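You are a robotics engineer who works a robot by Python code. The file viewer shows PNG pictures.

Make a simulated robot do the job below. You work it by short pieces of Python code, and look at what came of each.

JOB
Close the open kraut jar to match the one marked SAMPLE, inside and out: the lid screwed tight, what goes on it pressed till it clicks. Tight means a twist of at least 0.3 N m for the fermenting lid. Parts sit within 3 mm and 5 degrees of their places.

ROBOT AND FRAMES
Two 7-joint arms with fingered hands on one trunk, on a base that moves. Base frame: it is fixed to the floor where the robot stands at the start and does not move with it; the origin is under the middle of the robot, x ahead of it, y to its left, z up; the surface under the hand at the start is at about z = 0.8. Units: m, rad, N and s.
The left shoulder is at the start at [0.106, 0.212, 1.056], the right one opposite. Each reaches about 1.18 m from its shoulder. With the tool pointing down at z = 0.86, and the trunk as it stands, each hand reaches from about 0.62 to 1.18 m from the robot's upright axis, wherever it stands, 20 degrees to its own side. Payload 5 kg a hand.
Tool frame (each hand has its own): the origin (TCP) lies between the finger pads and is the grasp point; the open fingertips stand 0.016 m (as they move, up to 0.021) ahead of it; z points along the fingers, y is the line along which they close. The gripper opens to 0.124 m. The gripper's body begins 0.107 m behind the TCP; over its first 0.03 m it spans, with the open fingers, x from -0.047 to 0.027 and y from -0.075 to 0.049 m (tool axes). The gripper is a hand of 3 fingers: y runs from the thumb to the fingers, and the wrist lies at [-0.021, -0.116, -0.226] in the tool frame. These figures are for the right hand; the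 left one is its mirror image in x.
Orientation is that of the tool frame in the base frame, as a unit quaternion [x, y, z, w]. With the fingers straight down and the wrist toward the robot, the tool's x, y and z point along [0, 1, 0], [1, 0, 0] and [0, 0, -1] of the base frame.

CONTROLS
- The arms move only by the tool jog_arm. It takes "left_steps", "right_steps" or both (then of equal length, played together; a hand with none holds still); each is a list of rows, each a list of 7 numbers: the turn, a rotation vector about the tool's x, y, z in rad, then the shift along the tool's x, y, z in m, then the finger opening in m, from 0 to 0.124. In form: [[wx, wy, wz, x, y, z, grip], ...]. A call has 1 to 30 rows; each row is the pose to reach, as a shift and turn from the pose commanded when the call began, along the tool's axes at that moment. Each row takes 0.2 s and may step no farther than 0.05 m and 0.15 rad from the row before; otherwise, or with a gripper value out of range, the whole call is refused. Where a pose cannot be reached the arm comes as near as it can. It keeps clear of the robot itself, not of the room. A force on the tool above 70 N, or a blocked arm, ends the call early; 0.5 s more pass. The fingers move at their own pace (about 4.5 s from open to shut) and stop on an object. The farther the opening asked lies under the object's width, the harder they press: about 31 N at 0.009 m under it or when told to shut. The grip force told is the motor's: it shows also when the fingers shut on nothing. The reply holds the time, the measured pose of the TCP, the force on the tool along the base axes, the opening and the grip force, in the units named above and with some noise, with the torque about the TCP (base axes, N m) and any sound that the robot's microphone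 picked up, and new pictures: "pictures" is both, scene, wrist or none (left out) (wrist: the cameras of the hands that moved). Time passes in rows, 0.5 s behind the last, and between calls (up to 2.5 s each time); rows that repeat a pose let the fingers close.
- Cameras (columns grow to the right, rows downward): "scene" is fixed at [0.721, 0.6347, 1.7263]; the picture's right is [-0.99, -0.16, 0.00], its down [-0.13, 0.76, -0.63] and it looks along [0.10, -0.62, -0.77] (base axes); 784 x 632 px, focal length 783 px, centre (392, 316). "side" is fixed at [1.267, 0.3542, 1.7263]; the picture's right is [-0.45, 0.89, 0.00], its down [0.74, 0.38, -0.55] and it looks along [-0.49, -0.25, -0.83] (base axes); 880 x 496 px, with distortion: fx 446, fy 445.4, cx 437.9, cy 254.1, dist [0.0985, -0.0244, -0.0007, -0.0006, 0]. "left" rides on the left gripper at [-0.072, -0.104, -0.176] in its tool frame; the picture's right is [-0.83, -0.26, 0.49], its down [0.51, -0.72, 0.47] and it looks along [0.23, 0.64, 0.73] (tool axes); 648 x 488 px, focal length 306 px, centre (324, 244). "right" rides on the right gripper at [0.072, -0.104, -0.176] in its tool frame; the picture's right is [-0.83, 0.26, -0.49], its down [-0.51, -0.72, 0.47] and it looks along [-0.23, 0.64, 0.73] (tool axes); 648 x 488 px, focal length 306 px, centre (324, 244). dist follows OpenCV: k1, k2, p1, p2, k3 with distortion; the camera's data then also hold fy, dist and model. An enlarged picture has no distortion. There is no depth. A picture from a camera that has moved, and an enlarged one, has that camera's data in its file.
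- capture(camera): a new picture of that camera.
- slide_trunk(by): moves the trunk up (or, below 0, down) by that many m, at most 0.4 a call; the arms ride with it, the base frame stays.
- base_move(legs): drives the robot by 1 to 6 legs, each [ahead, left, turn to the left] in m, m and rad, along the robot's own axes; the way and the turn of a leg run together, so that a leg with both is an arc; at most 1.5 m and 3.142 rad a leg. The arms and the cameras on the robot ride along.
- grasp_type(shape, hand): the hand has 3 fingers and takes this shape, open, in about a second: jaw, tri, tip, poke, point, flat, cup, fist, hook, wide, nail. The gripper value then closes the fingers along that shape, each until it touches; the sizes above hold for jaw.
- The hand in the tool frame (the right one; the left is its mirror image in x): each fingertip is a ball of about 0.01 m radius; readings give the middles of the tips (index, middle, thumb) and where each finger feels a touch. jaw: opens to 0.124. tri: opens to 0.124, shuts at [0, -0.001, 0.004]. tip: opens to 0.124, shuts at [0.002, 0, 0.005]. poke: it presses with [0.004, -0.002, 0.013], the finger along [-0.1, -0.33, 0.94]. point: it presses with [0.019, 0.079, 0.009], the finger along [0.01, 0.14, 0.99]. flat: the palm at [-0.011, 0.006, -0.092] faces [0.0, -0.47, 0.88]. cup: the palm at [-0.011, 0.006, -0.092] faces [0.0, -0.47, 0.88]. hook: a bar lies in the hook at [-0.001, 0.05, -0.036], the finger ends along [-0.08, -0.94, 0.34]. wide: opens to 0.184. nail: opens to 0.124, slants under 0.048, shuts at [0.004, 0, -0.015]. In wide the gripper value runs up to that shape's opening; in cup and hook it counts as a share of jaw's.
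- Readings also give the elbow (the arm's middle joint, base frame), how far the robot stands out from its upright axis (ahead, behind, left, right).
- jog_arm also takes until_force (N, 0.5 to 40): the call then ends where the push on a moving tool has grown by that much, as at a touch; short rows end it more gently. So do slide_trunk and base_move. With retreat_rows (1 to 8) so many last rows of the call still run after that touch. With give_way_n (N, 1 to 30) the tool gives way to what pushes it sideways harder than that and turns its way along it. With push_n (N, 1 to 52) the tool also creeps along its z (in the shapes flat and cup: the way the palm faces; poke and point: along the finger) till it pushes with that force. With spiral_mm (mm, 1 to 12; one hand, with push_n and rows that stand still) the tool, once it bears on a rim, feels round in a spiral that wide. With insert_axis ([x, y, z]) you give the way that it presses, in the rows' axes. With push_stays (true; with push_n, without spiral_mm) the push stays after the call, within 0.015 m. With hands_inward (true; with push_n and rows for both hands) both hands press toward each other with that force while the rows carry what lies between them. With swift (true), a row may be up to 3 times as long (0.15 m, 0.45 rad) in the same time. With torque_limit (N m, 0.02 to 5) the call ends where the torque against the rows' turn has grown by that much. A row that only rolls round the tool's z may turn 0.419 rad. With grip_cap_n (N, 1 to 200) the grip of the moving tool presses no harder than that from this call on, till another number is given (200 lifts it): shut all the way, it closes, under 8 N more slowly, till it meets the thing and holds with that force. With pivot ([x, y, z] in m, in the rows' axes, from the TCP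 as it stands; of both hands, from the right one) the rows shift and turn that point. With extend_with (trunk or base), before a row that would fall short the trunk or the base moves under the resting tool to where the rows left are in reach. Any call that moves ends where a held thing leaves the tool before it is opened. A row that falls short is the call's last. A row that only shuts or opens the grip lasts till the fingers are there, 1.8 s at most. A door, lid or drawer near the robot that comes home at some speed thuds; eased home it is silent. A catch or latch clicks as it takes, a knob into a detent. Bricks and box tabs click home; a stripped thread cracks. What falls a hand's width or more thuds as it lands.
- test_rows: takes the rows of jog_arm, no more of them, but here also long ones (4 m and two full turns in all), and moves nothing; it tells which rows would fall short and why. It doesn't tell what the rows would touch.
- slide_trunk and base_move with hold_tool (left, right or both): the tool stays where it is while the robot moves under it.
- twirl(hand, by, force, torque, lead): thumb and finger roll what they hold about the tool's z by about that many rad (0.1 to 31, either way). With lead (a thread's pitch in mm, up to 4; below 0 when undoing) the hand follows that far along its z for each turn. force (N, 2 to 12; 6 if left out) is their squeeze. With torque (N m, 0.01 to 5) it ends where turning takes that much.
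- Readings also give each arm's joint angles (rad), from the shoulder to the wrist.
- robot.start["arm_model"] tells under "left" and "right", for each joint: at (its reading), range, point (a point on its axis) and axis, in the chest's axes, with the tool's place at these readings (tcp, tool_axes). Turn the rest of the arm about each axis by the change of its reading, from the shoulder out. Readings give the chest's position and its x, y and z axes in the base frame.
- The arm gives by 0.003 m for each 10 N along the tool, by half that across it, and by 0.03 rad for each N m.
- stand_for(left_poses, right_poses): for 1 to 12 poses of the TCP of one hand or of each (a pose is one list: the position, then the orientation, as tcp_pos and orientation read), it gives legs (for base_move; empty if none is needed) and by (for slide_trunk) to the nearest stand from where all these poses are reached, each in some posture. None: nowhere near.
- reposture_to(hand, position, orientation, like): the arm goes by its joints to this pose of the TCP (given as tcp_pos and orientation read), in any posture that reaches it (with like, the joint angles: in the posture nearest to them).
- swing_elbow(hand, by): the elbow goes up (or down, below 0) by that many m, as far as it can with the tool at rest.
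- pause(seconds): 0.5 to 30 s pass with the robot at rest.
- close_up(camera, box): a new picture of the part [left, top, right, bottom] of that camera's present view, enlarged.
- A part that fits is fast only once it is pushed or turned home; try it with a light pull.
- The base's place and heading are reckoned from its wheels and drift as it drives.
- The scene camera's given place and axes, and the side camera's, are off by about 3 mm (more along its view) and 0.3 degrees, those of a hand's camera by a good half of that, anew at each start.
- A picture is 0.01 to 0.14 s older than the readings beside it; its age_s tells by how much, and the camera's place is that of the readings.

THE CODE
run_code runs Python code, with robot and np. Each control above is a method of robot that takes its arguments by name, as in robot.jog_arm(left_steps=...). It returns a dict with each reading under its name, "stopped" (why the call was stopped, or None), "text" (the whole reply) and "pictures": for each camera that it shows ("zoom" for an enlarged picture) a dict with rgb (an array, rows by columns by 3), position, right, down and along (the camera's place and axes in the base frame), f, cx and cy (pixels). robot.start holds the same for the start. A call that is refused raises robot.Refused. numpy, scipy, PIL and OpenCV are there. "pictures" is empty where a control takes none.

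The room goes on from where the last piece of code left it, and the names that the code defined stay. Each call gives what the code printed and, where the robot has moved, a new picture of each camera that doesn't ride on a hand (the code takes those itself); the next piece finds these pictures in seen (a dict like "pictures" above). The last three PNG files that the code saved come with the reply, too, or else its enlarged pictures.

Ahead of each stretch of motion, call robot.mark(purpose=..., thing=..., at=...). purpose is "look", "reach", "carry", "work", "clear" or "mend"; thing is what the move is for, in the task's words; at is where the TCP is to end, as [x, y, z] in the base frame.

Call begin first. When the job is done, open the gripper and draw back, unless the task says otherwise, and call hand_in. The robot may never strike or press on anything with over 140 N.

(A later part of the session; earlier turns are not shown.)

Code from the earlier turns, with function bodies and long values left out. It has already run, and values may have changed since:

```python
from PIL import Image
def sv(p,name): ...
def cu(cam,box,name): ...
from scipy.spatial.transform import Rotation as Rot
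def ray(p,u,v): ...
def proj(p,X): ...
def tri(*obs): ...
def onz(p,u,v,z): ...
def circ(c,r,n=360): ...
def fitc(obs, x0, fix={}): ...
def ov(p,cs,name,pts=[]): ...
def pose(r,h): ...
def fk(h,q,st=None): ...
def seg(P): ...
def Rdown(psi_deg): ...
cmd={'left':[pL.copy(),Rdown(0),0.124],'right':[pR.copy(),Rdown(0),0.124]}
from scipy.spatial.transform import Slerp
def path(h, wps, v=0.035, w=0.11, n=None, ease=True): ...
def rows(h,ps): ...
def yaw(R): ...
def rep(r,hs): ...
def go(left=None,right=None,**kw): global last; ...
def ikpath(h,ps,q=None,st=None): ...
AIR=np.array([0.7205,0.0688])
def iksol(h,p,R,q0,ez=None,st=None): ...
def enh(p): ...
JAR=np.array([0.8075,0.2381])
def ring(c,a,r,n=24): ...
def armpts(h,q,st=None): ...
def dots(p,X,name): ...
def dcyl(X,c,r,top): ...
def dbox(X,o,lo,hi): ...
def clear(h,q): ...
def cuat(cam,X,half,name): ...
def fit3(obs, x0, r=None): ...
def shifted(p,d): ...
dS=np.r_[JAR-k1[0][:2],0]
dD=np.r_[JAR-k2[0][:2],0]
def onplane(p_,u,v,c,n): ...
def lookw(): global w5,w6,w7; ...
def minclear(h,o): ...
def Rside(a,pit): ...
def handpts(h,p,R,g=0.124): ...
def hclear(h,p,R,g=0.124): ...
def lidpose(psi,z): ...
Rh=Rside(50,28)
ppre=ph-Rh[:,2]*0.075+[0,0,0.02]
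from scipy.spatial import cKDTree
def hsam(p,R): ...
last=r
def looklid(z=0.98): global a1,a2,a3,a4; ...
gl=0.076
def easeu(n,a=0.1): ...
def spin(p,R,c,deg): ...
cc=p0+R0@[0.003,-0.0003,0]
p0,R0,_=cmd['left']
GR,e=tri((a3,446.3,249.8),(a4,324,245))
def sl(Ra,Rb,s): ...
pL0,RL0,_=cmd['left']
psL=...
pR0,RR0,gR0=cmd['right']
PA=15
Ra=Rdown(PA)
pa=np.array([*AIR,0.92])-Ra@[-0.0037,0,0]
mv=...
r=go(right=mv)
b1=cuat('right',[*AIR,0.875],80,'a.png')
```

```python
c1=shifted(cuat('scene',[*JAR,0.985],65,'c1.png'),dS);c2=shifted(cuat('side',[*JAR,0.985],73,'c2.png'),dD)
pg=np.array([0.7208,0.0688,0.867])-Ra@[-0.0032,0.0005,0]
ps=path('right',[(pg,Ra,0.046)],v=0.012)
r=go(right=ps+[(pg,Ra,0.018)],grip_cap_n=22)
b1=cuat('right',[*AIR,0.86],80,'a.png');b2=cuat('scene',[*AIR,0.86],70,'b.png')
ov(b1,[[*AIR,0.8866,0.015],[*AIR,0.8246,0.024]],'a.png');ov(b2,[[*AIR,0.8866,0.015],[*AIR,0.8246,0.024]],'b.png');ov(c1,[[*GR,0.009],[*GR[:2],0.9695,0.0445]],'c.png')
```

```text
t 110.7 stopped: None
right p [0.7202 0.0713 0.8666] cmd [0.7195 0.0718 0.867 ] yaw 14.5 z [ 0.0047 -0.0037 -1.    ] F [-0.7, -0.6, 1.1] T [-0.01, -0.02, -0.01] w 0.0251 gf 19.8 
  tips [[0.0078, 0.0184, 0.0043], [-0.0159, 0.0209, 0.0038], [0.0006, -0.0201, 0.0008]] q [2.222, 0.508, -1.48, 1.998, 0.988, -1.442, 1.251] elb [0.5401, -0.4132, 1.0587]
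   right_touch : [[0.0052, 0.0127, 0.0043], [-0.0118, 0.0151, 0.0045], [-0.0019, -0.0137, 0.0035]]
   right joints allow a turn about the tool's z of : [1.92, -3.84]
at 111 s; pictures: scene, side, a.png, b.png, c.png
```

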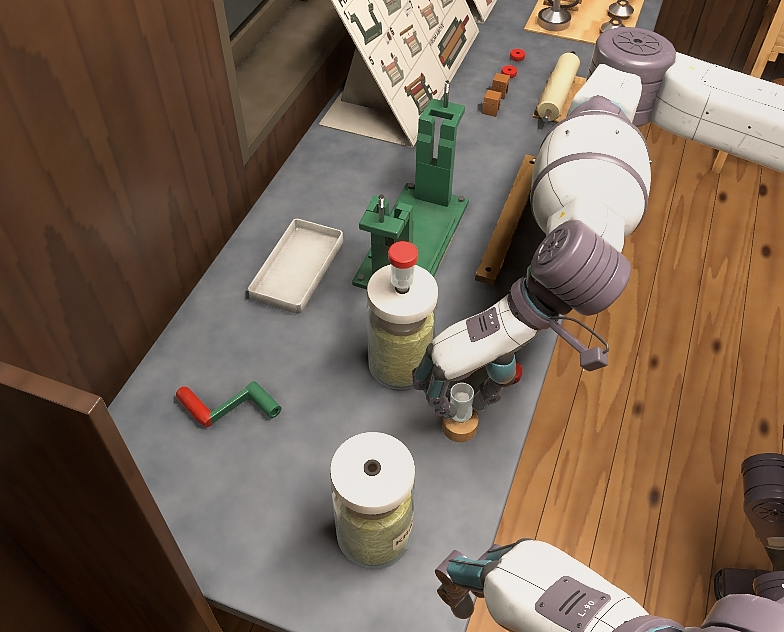

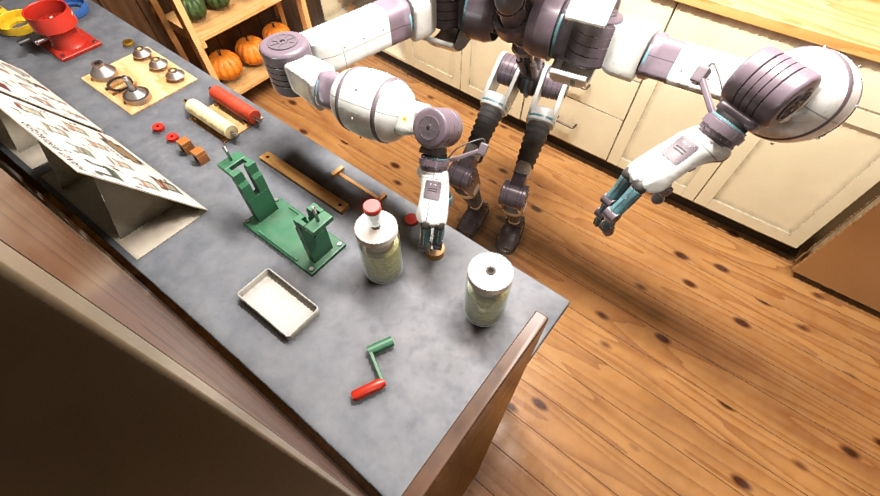

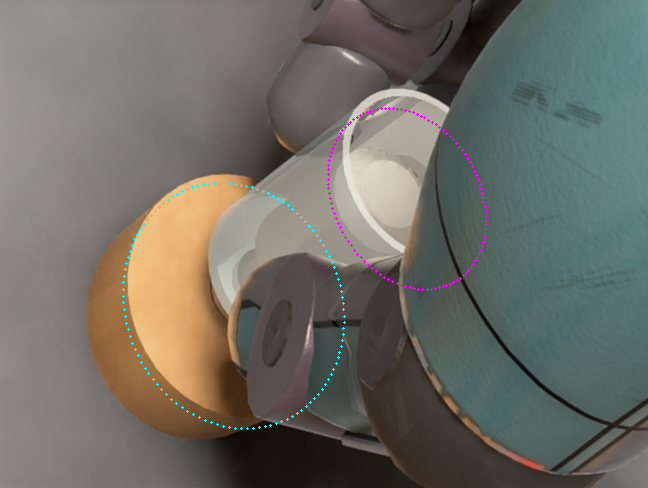

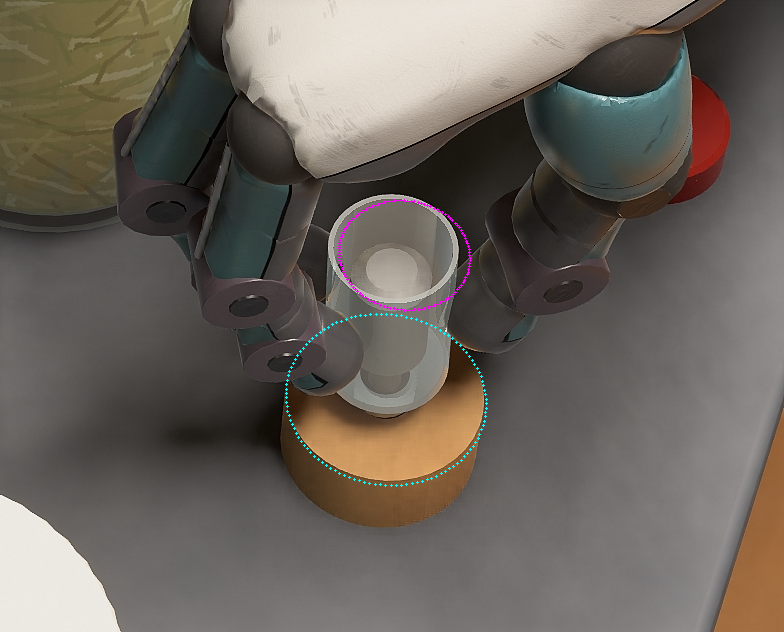

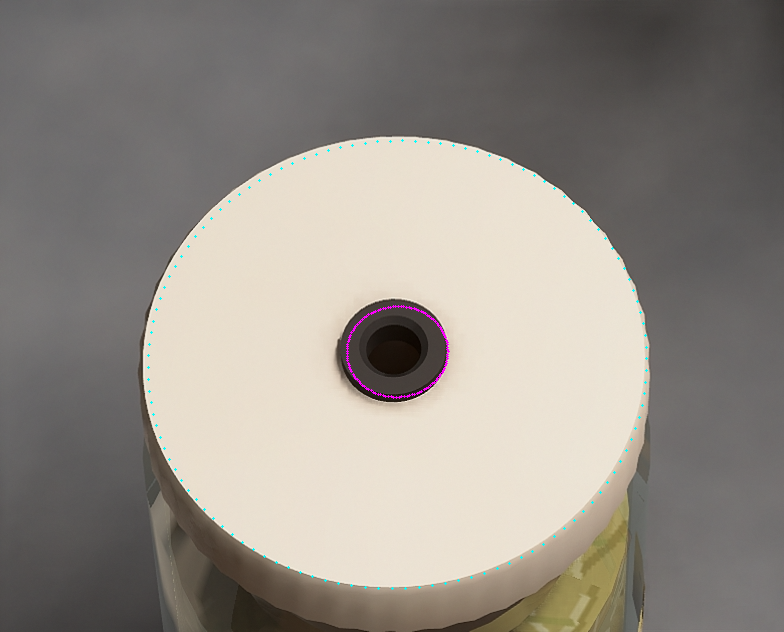

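```python
ga=0.018
robot.mark(purpose='carry',thing='airlock into the lid',at=[float(GR[0]),float(GR[1]+0.003),1.03])
p0=cmd['right'][0]
r=go(right=[(p0+[0.0003*min(1,d/0.01),0,d],Ra,ga) for d in (0.002,0.006,0.012,0.019,0.027,0.035)],until_force=6)
b2=cuat('scene',[*AIR,0.87],70,'b.png');b3=cuat('left',[*AIR,0.87],54,'c.png')
```

```text
t 112.7 stopped: None
right p [0.7204 0.0708 0.9012] cmd [0.7198 0.0718 0.902 ] yaw 14.5 z [ 0.0047 -0.0037 -1.    ] F [-0.1, 0.2, 0.4] T [-0.01, 0.01, 0.03] w 0.0244 gf 15.4 
  tips [[0.0078, 0.0184, 0.0043], [-0.0153, 0.0201, 0.0042], [0.0004, -0.0207, 0.0036]] q [2.269, 0.504, -1.45, 1.988, 1.045, -1.466, 1.234] elb [0.5447, -0.4129, 1.0735]
   right_touch : [[0.0042, 0.0125, 0.0041], [-0.011, 0.0147, 0.0037], [-0.0024, -0.0133, 0.0031]]
   right joints allow a turn about the tool's z of : [2.443, -3.84]
at 113 s; pictures: scene, side, b.png, c.png
```

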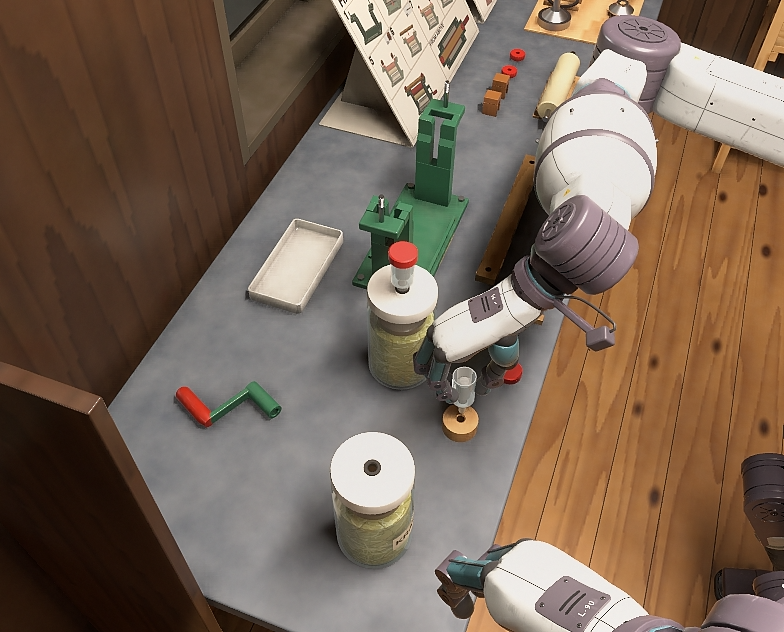

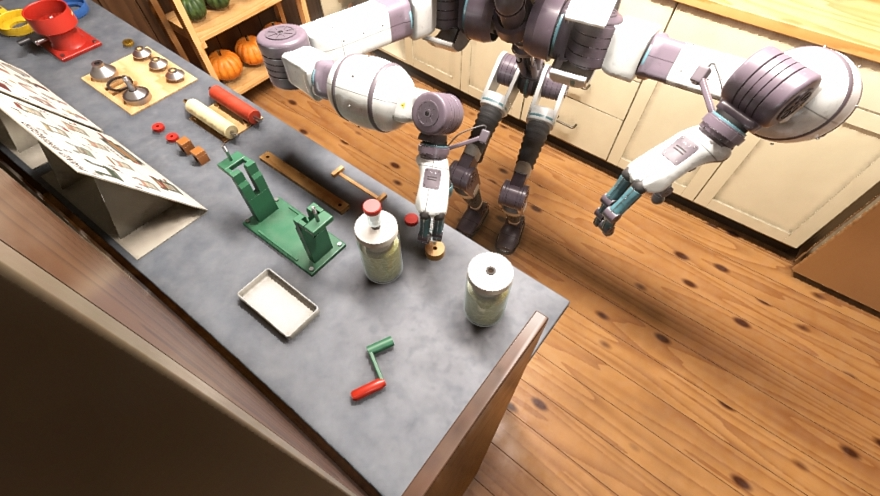

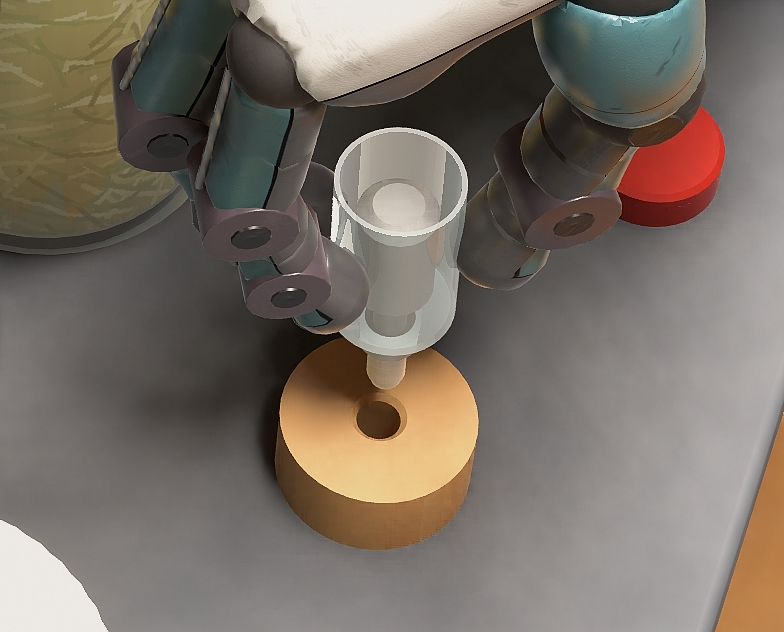

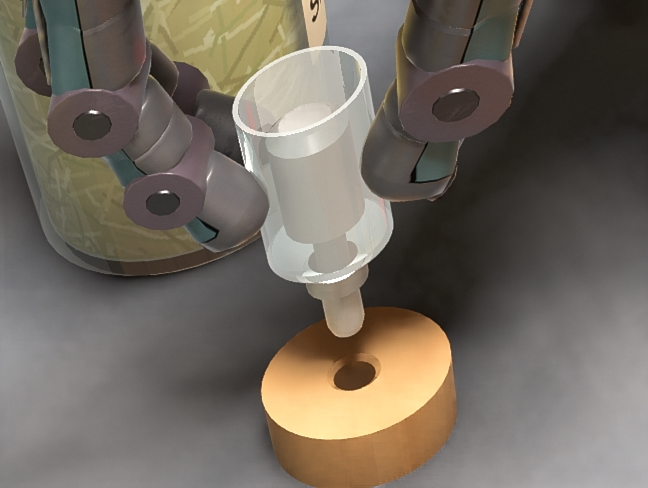

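```python
p,R=pose(last,'right')
T0,e0=tri((b2,386,377),(b3,345,327));T1,e1_=tri((b2,401,182),(b3,299.5,91));print(R.T@(T0-p),e0,R.T@(T1-p),e1_)
# the stem reaches at most 0.066 m under the TCP (it stood above the table)
pt=np.array([GR[0],GR[1],GR[2]+0.066+0.006])-Ra@[-0.0035,0.001,0]
ps=path('right',[([0.724,0.082,0.98],Ra,ga),([0.765,0.16,1.06],Ra,ga),(pt+[-0.006,-0.012,0.016],Ra,ga),(pt,Ra,ga)],v=0.024)
print(len(ps),minclear('right',ikpath('right',ps)))
r=go(right=ps)
def lookair(z=1.0):
    global d1,d2,d3,d4
    d4=cuat('right',[*GR[:2],z-0.005],70,'d.png');d1=shifted(cuat('scene',[*GR[:2],z],66,'a.png'),dS);d2=shifted(cuat('side',[*GR[:2],z],73,'b.png'),dD);d3=cuat('left',[*GR[:2],z+0.01],72,'c.png')
    Image.fromarray(np.hstack([d3['rgb'],d4['rgb']]).astype(np.uint8)).save('c.png')
lookair(1.01)
```

```text
[-0.004  -0.0012  0.062 ] [np.float64(0.6), np.float64(0.6)] [-0.0063  0.0008 -0.017 ] [np.float64(0.2), np.float64(0.2)]
15 {'jar': 0.211, 'sample': 0.127, 'panel': 0.257, 'table': 0.207}
t 116.2 stopped: None
right p [0.8054 0.2414 1.044 ] cmd [0.8053 0.2412 1.0436] yaw 14.5 z [ 0.0047 -0.0037 -1.    ] F [0.8, 0.5, 0.0] T [-0.02, -0.01, 0.02] w 0.0224 gf 11.6 
  tips [[0.0088, 0.0191, 0.0047], [-0.0159, 0.0198, 0.0046], [0.0012, -0.021, 0.0025]] q [2.445, 0.091, -1.389, 1.408, 1.182, -1.492, 1.059] elb [0.5739, -0.2228, 1.1623]
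   right_touch : [[0.0057, 0.0122, 0.0042], [-0.0112, 0.0138, 0.004], [-0.0008, -0.0128, 0.0027]]
   right joints allow a turn about the tool's z of : [1.571, -2.094]
at 116 s; pictures: scene, side, a.png, b.png, c.png
```

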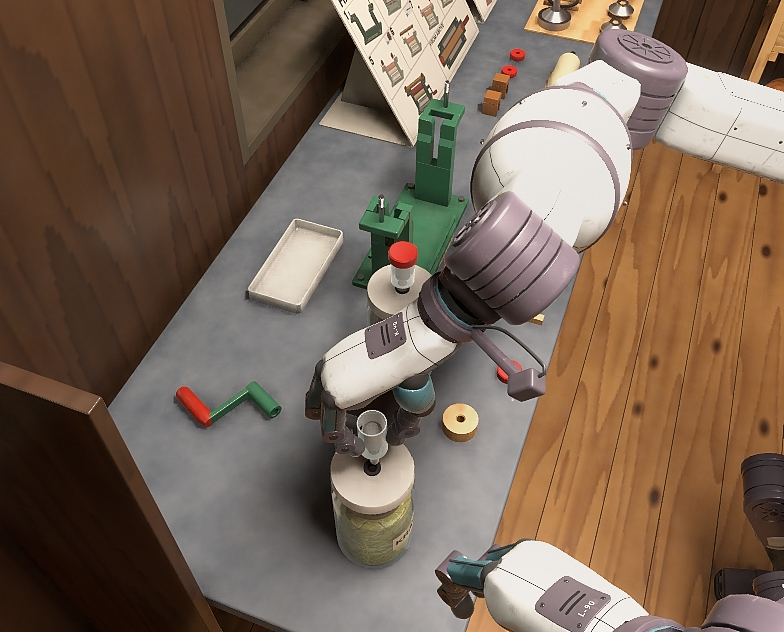

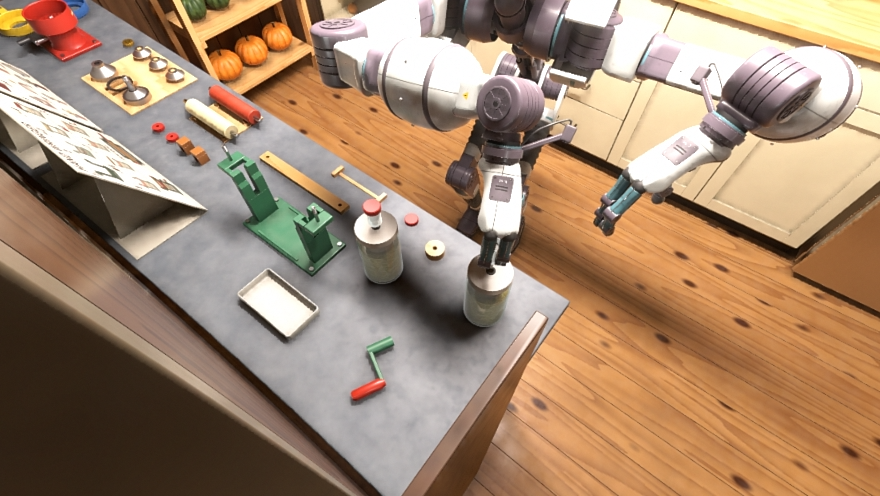

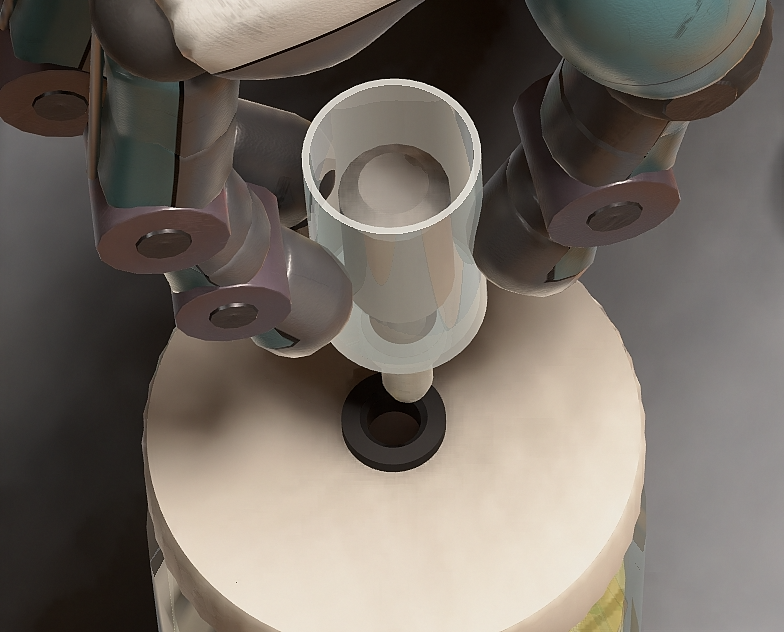

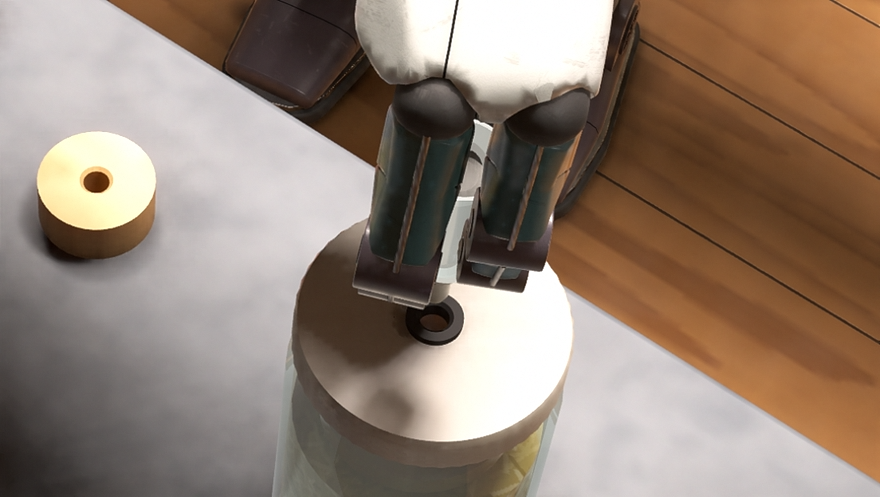

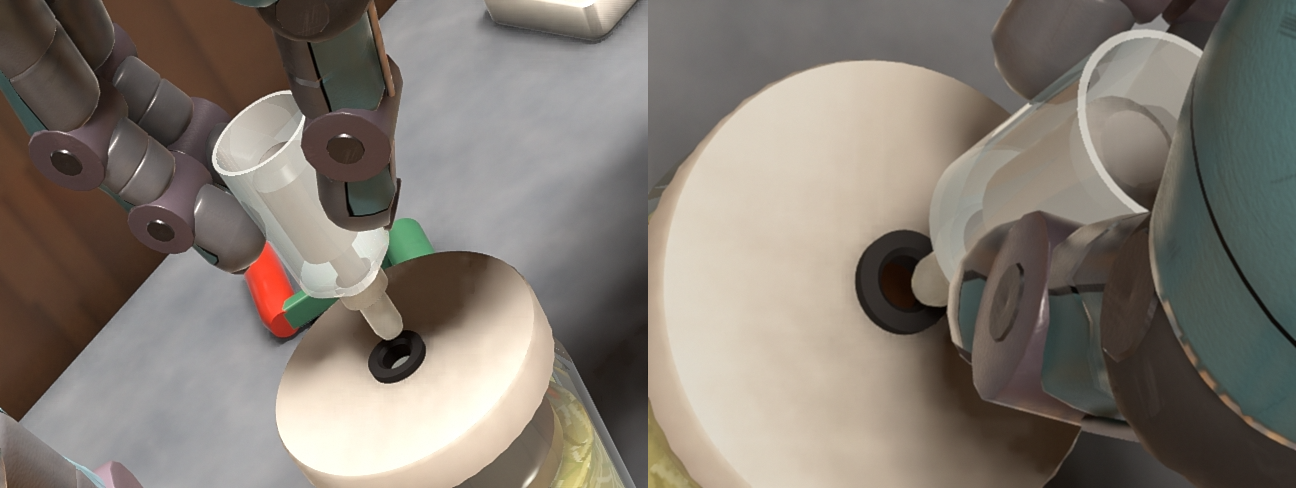

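```python
def aligned(p_,uv,X):
    o,d=ray(p_,*uv);return shifted(p_,(X-o)-d*((X-o)@d))
gobs=[(d1,393.5,417.5),(d2,434.5,317.5),(d3,396.5,355),(d4,261,281)]
GR,e=tri(*gobs);print(GR,e)
A1,A2,A3,A4=[aligned(o[0],o[1:],GR) for o in gobs]
T0,e0=tri((A1,408,378),(A3,388,325),(A4,292,279),(A2,437,293));print('tip',T0,e0,T0-GR)
T1,e0=tri((A1,392,156.5),(A3,262.5,133));print('top',T1,e0)
f=fit3([(A1,[(302,157),(392,78),(482,157),(392,236),(328,102),(456,212),(328,212),(456,102)]),(A3,[(212,155),(232,176),(240,112),(280,91),(280,157)]),(A4,[(429,110),(500,29),(450,55),(445,172),(490,218),(553,52)])],[*T1,0.015]);print(f)
ax=(T1-T0)/np.linalg.norm(T1-T0);print(ax,np.degrees(np.arccos(ax[2])),np.linalg.norm(T1-T0))
```

```text
[0.8083 0.2381 0.9728] [np.float64(0.6), np.float64(0.2), np.float64(1.3), np.float64(1.8)]
tip [0.8063 0.2363 0.9848] [np.float64(0.5), np.float64(0.2), np.float64(0.5), np.float64(0.7)] [-0.0021 -0.0018  0.012 ]
top [0.8069 0.2369 1.0613] [np.float64(0.3), np.float64(0.3)]
(array([ 0.807 ,  0.2373,  1.062 , -0.0235,  0.0216,  0.0149]), 0.23)
[0.0086 0.0075 0.9999] 0.6509383406666077 0.07652868901103264
at 116 s; pictures: none, as the robot has not moved
```

```python
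ga=0.012;p0=cmd['right'][0]
r=go(right=[(p0+np.array([0.002,0.0016,-0.006])*s,Ra,ga) for s in (0.35,0.7,1)],grip_cap_n=28)
lookair(1.01)
```

```text
t 117.3 stopped: None
right p [0.8072 0.2428 1.0365] cmd [0.8073 0.2428 1.0376] yaw 14.5 z [ 0.0047 -0.0037 -1.    ] F [-0.5, -0.2, 0.0] T [-0.01, 0.03, -0.04] w 0.0216 gf 19.5 
  tips [[0.0085, 0.0174, 0.0054], [-0.0157, 0.0197, 0.0049], [0.0001, -0.0207, 0.0027]] q [2.436, 0.087, -1.393, 1.407, 1.173, -1.485, 1.061] elb [0.5768, -0.218, 1.1564]
   right_touch : [[0.0054, 0.0122, 0.0035], [-0.01, 0.0137, 0.0035], [-0.0008, -0.0139, 0.0022]]
   right joints allow a turn about the tool's z of : [1.571, -2.094]
at 117 s; pictures: scene, side, a.png, b.png, c.png
```

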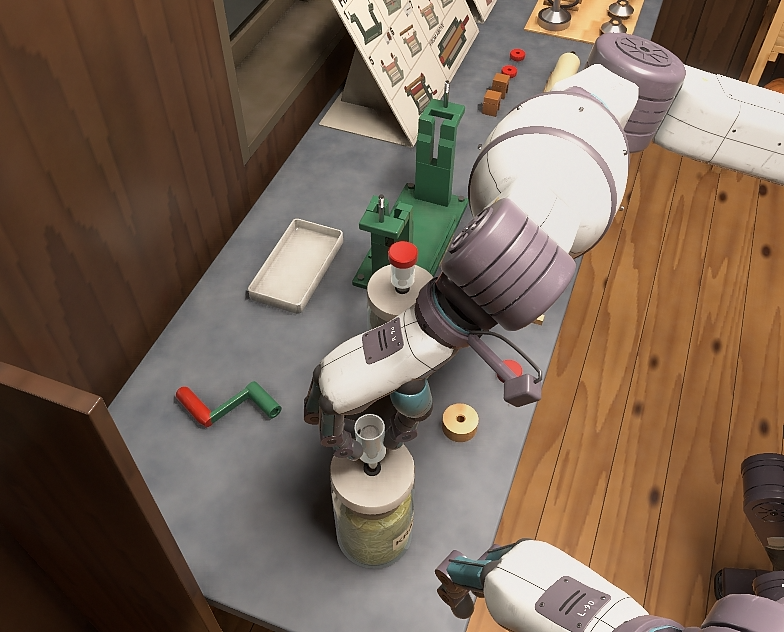

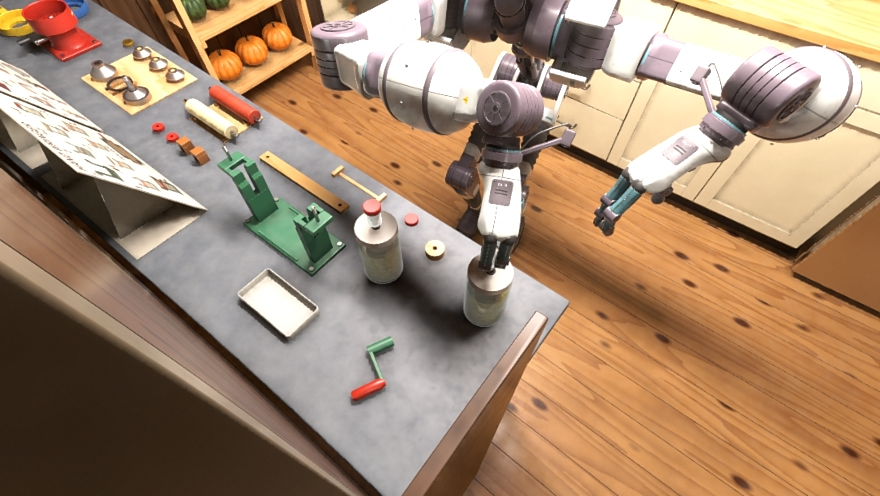

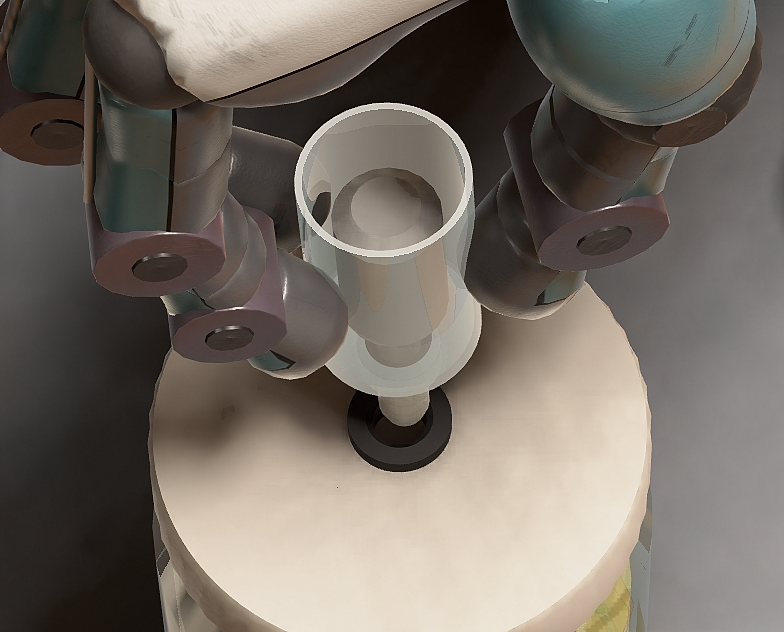

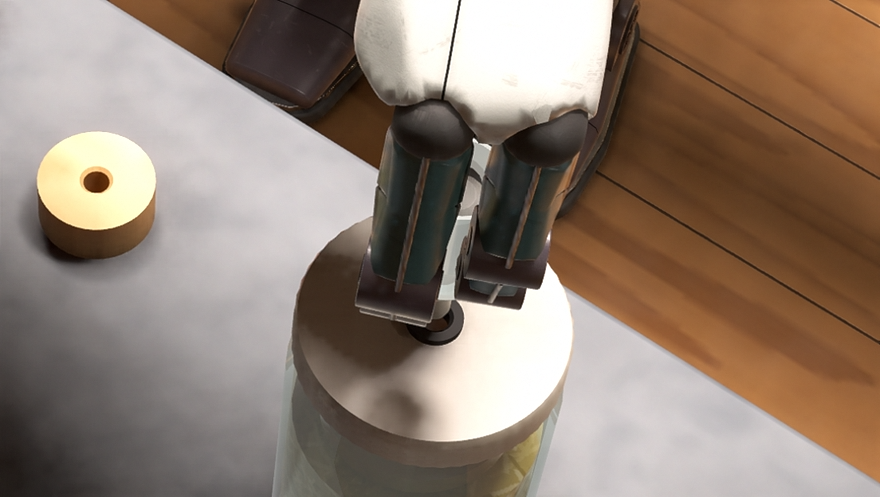

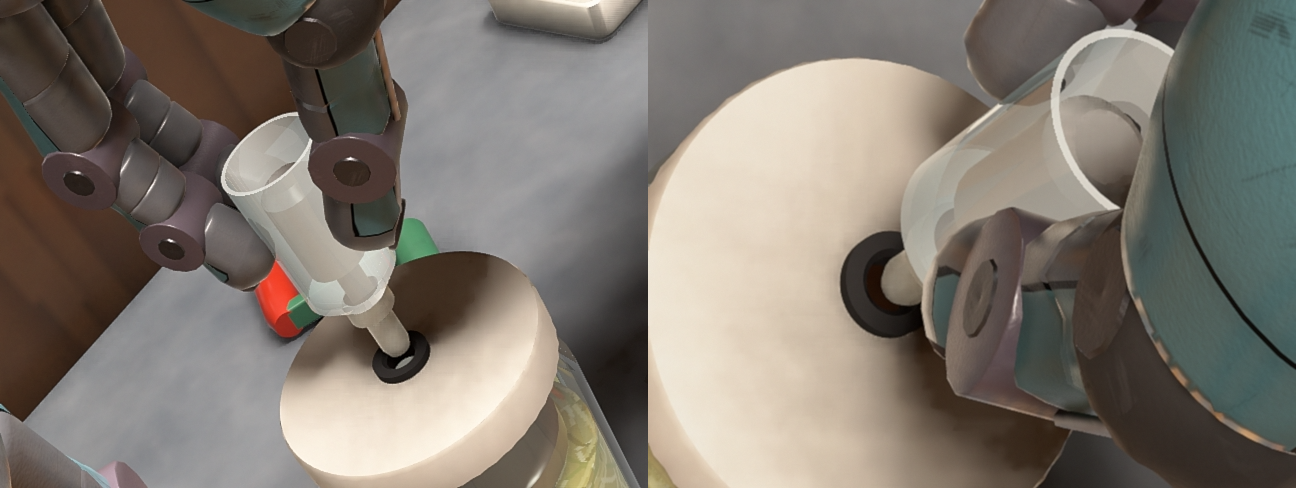

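```python
p0=cmd['right'][0]+[0.0005,0.0002,0]
robot.mark(purpose='work',thing='press the airlock into the lid till it clicks',at=(p0-[0,0,0.02]).tolist())
ds=[0.001,0.0025,0.004,0.0055,0.007,0.0085,0.01,0.0115,0.013,0.014,0.015,0.016,0.017,0.018,0.019,0.02,0.021,0.022]
r=go(right=[(p0-[0,0,d],Ra,ga) for d in ds],until_force=6)
print(r['text'][-500:])
lookair(1.0)
```

```text
t 121.4 stopped: None
right p [0.8073 0.2421 1.0159] cmd [0.8078 0.243  1.0156] yaw 14.5 z [ 0.0047 -0.0037 -1.    ] F [-0.4, 0.1, 2.7] T [0.0, 0.01, 0.01] w 0.0208 gf 28.1 
  tips [[0.0085, 0.0174, 0.0054], [-0.0156, 0.02, 0.0051], [0.0001, -0.0207, 0.0027]] q [2.412, 0.094, -1.401, 1.426, 1.15, -1.475, 1.075] elb [0.5777, -0.2222, 1.1444]
   right_touch : [[0.0038, 0.0119, 0.0035], [-0.0117, 0.014, 0.0043], [-0.0021, -0.0141, 0.0033]]
   right joints allow a turn about the tool's z of : [1.571, -2.269]
.0038, 0.0119, 0.0035], [-0.0117, 0.014, 0.0043], [-0.0021, -0.0141, 0.0033]]
right_joint angles: [2.412, 0.094, -1.401, 1.426, 1.15, -1.475, 1.075]
right_elbow: [0.5777, -0.2222, 1.1444]
right joints allow a turn about the tool's z of: [1.571, -2.269]
trunk travel left (down, up): [-0.242, 0.321]
robot x, y, heading: [-0.005, -0.0032, -0.0]
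stands out: [0.881, 0.301, 0.759, 0.299]
chest position: [0.0902, 0.0006, 1.0649]
chest axes: [[0.7901, 0.0, -0.613], [0.0, 1.0, 0.0], [0.613, 0.0, 0.7901]]
at 121 s; pictures: scene, side, a.png, b.png, c.png
```

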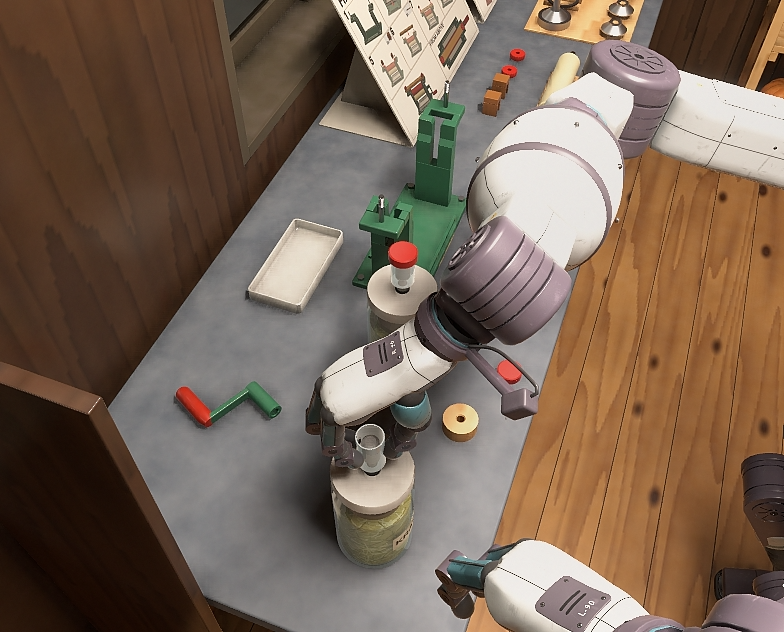

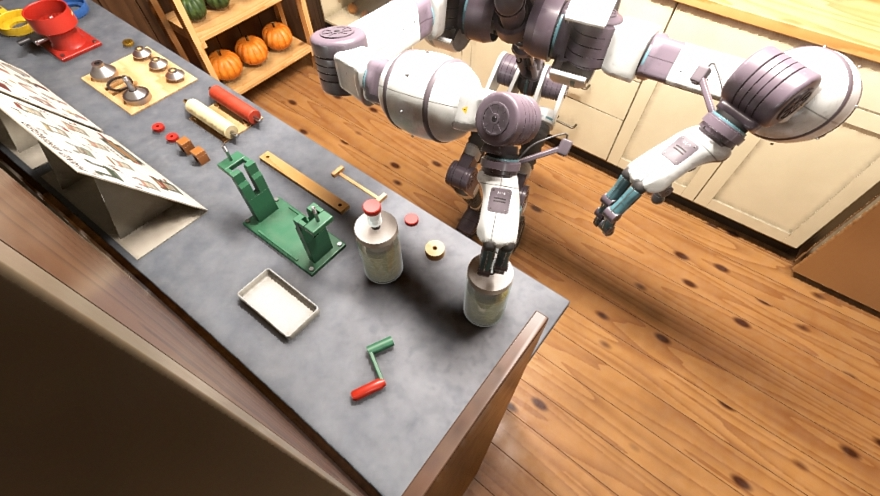

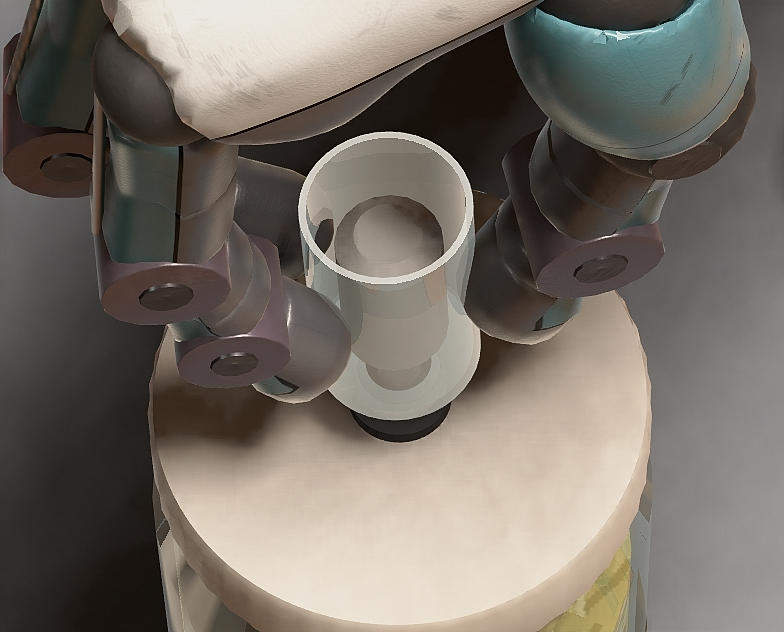

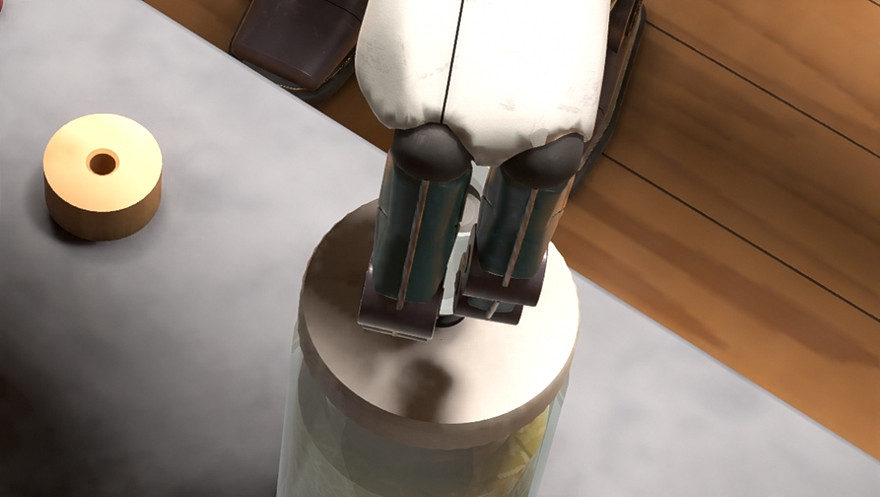

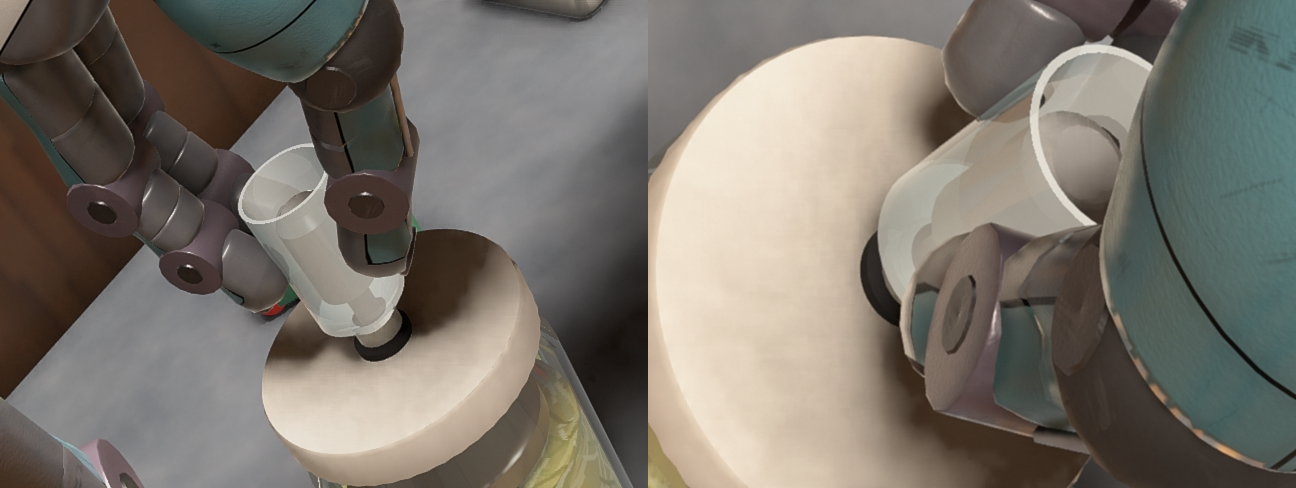

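```python
pb=cmd['right'][0].copy()
r=go(right=[(pb,Ra,ga)]*6,push_n=16)
print([l for l in r['text'].split('\n') if not l.startswith(('left','right','chest','trunk','robot','stands'))])
lookair(1.0)
```

```text
t 122.8 stopped: None
right p [0.8063 0.2418 1.0137] cmd [0.8063 0.2418 1.0137] yaw 14.5 z [ 0.0112  0.0014 -0.9999] F [-0.1, 1.7, 16.4] T [0.03, -0.08, 0.02] w 0.0204 gf 27.7 
  tips [[0.0077, 0.0187, 0.0034], [-0.0152, 0.0197, 0.0033], [0.0001, -0.0207, 0.0027]] q [2.407, 0.096, -1.401, 1.433, 1.14, -1.471, 1.08] elb [0.58, -0.2228, 1.1409]
   left_mean force : [0.18, 0.02, 0.23]
   right_mean force : [0.05, 1.19, 11.99]
   right_touch : [[0.0054, 0.0111, 0.0035], [-0.0112, 0.0139, 0.0044], [-0.0019, -0.0144, 0.0031]]
   right joints allow a turn about the tool's z of : [1.571, -2.269]
   heard : snap
['time_s: 122.8', 'heard: snap']
at 123 s; pictures: scene, side, a.png, b.png, c.png
```

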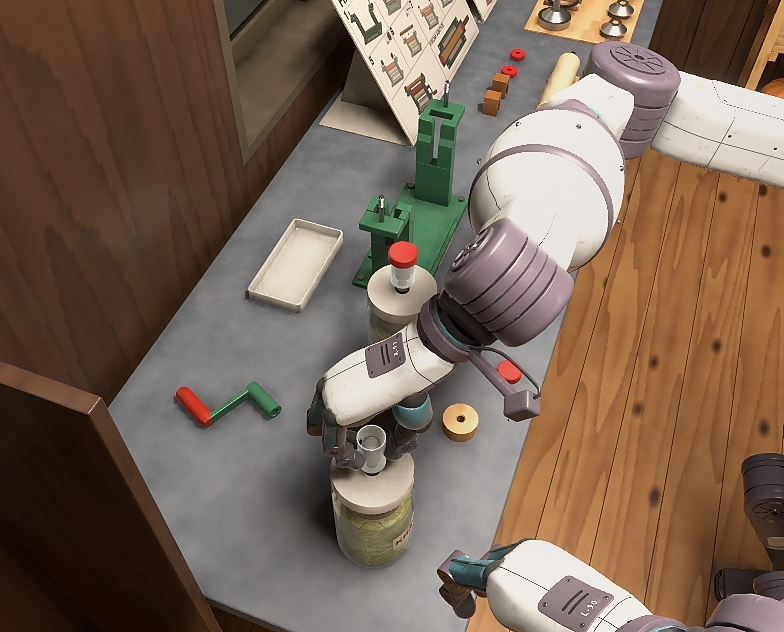

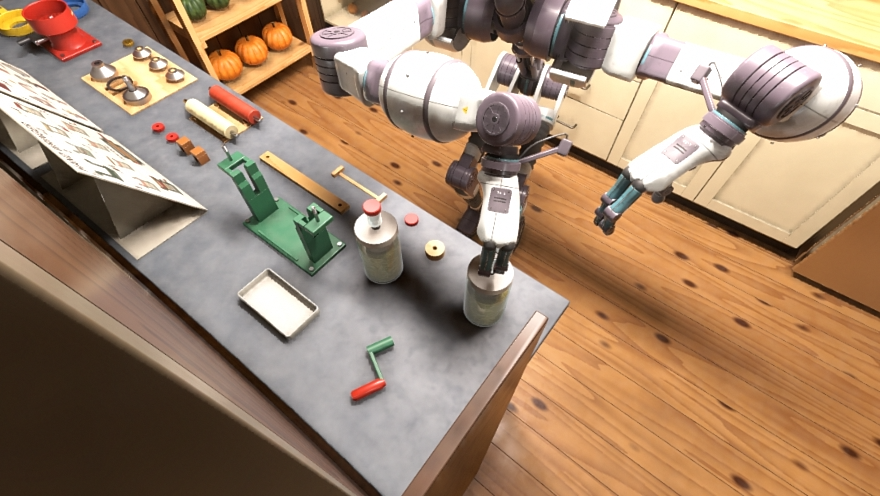

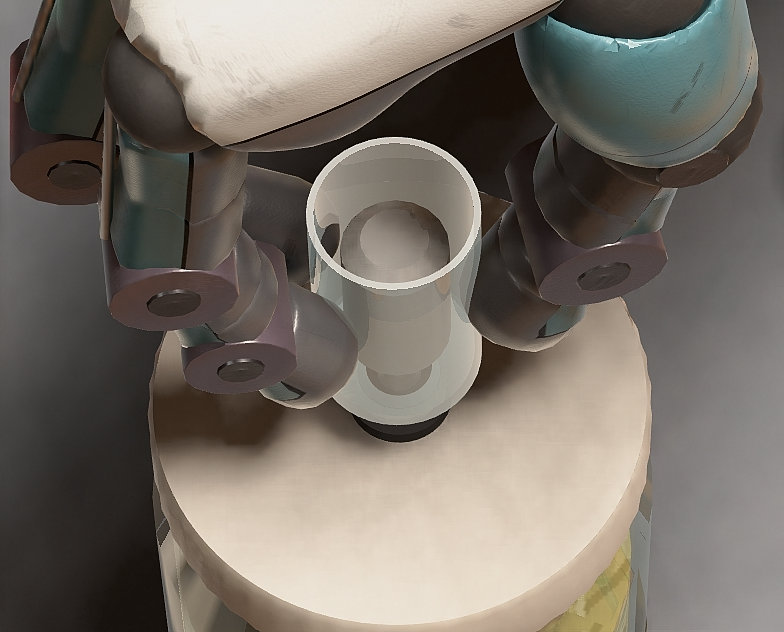

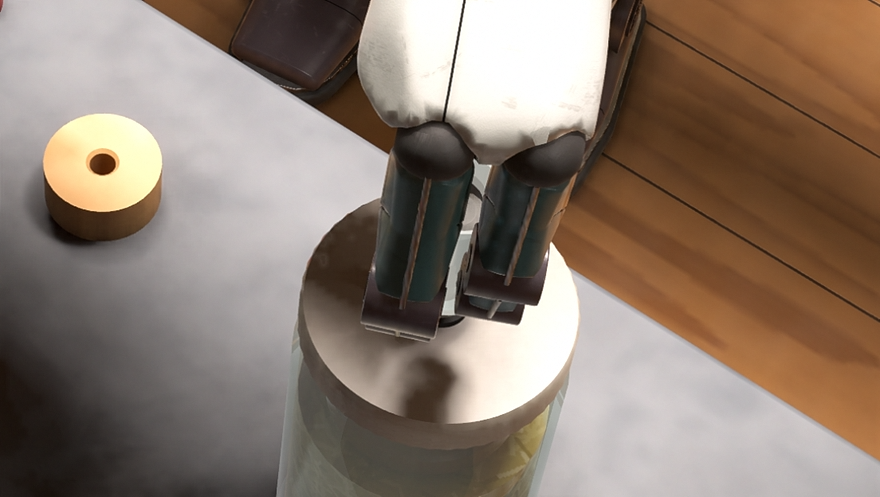

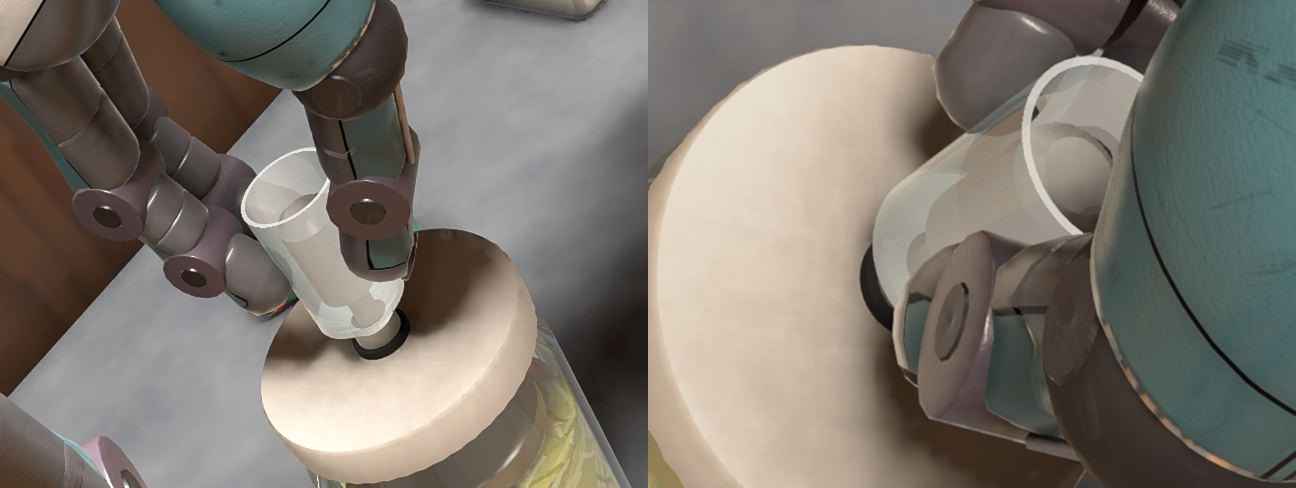

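```python
cmd['right']=[np.array([pb[0],pb[1],1.009]),Ra,ga];p0=cmd['right'][0]
robot.mark(purpose='work',thing='check the airlock with a light pull',at=(p0+[0,0,0.006]).tolist())
r=go(right=[(p0+[0,0,d],Ra,ga) for d in (0.002,0.004,0.0055)])
if r['right_wrist_force'][2]>-1.8:
    k=(16.4-r['right_wrist_force'][2])/0.0055;d=min(0.003,(r['right_wrist_force'][2]+3)/k);print(k,d)
    r=go(right=[(cmd['right'][0]+[0,0,d],Ra,ga)])
lookair(1.0)
```

```text
t 123.6 stopped: None
right p [0.8065 0.2419 1.0142] cmd [0.8078 0.243  1.0145] yaw 14.5 z [ 0.006  -0.0021 -1.    ] F [-0.4, 1.1, 7.1] T [0.04, -0.02, 0.01] w 0.0205 gf 27.8 
  tips [[0.0077, 0.0187, 0.0034], [-0.0145, 0.0191, 0.0039], [0.0001, -0.0207, 0.0027]] q [2.409, 0.094, -1.4, 1.429, 1.143, -1.475, 1.077] elb [0.5785, -0.2204, 1.1427]
   right_touch : [[0.005, 0.0117, 0.0043], [-0.0112, 0.0146, 0.004], [-0.002, -0.0142, 0.0027]]
   right joints allow a turn about the tool's z of : [1.571, -2.269]
1690.9090909090908 0.003
t 124.0 stopped: None
right p [0.8071 0.2425 1.015 ] cmd [0.8078 0.243  1.0175] yaw 14.5 z [ 0.006  -0.0021 -1.    ] F [-1.4, 1.7, 2.7] T [0.05, -0.05, -0.01] w 0.0201 gf 27.8 
  tips [[0.0077, 0.0187, 0.0034], [-0.0145, 0.0191, 0.0039], [0.0001, -0.0207, 0.0027]] q [2.409, 0.094, -1.398, 1.428, 1.145, -1.477, 1.077] elb [0.5742, -0.2221, 1.143]
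   right_touch : [[0.0057, 0.0121, 0.0042], [-0.011, 0.0141, 0.0041], [-0.0013, -0.0134, 0.0029]]
   right joints allow a turn about the tool's z of : [1.571, -2.269]
at 124 s; pictures: scene, side, a.png, b.png, c.png
```

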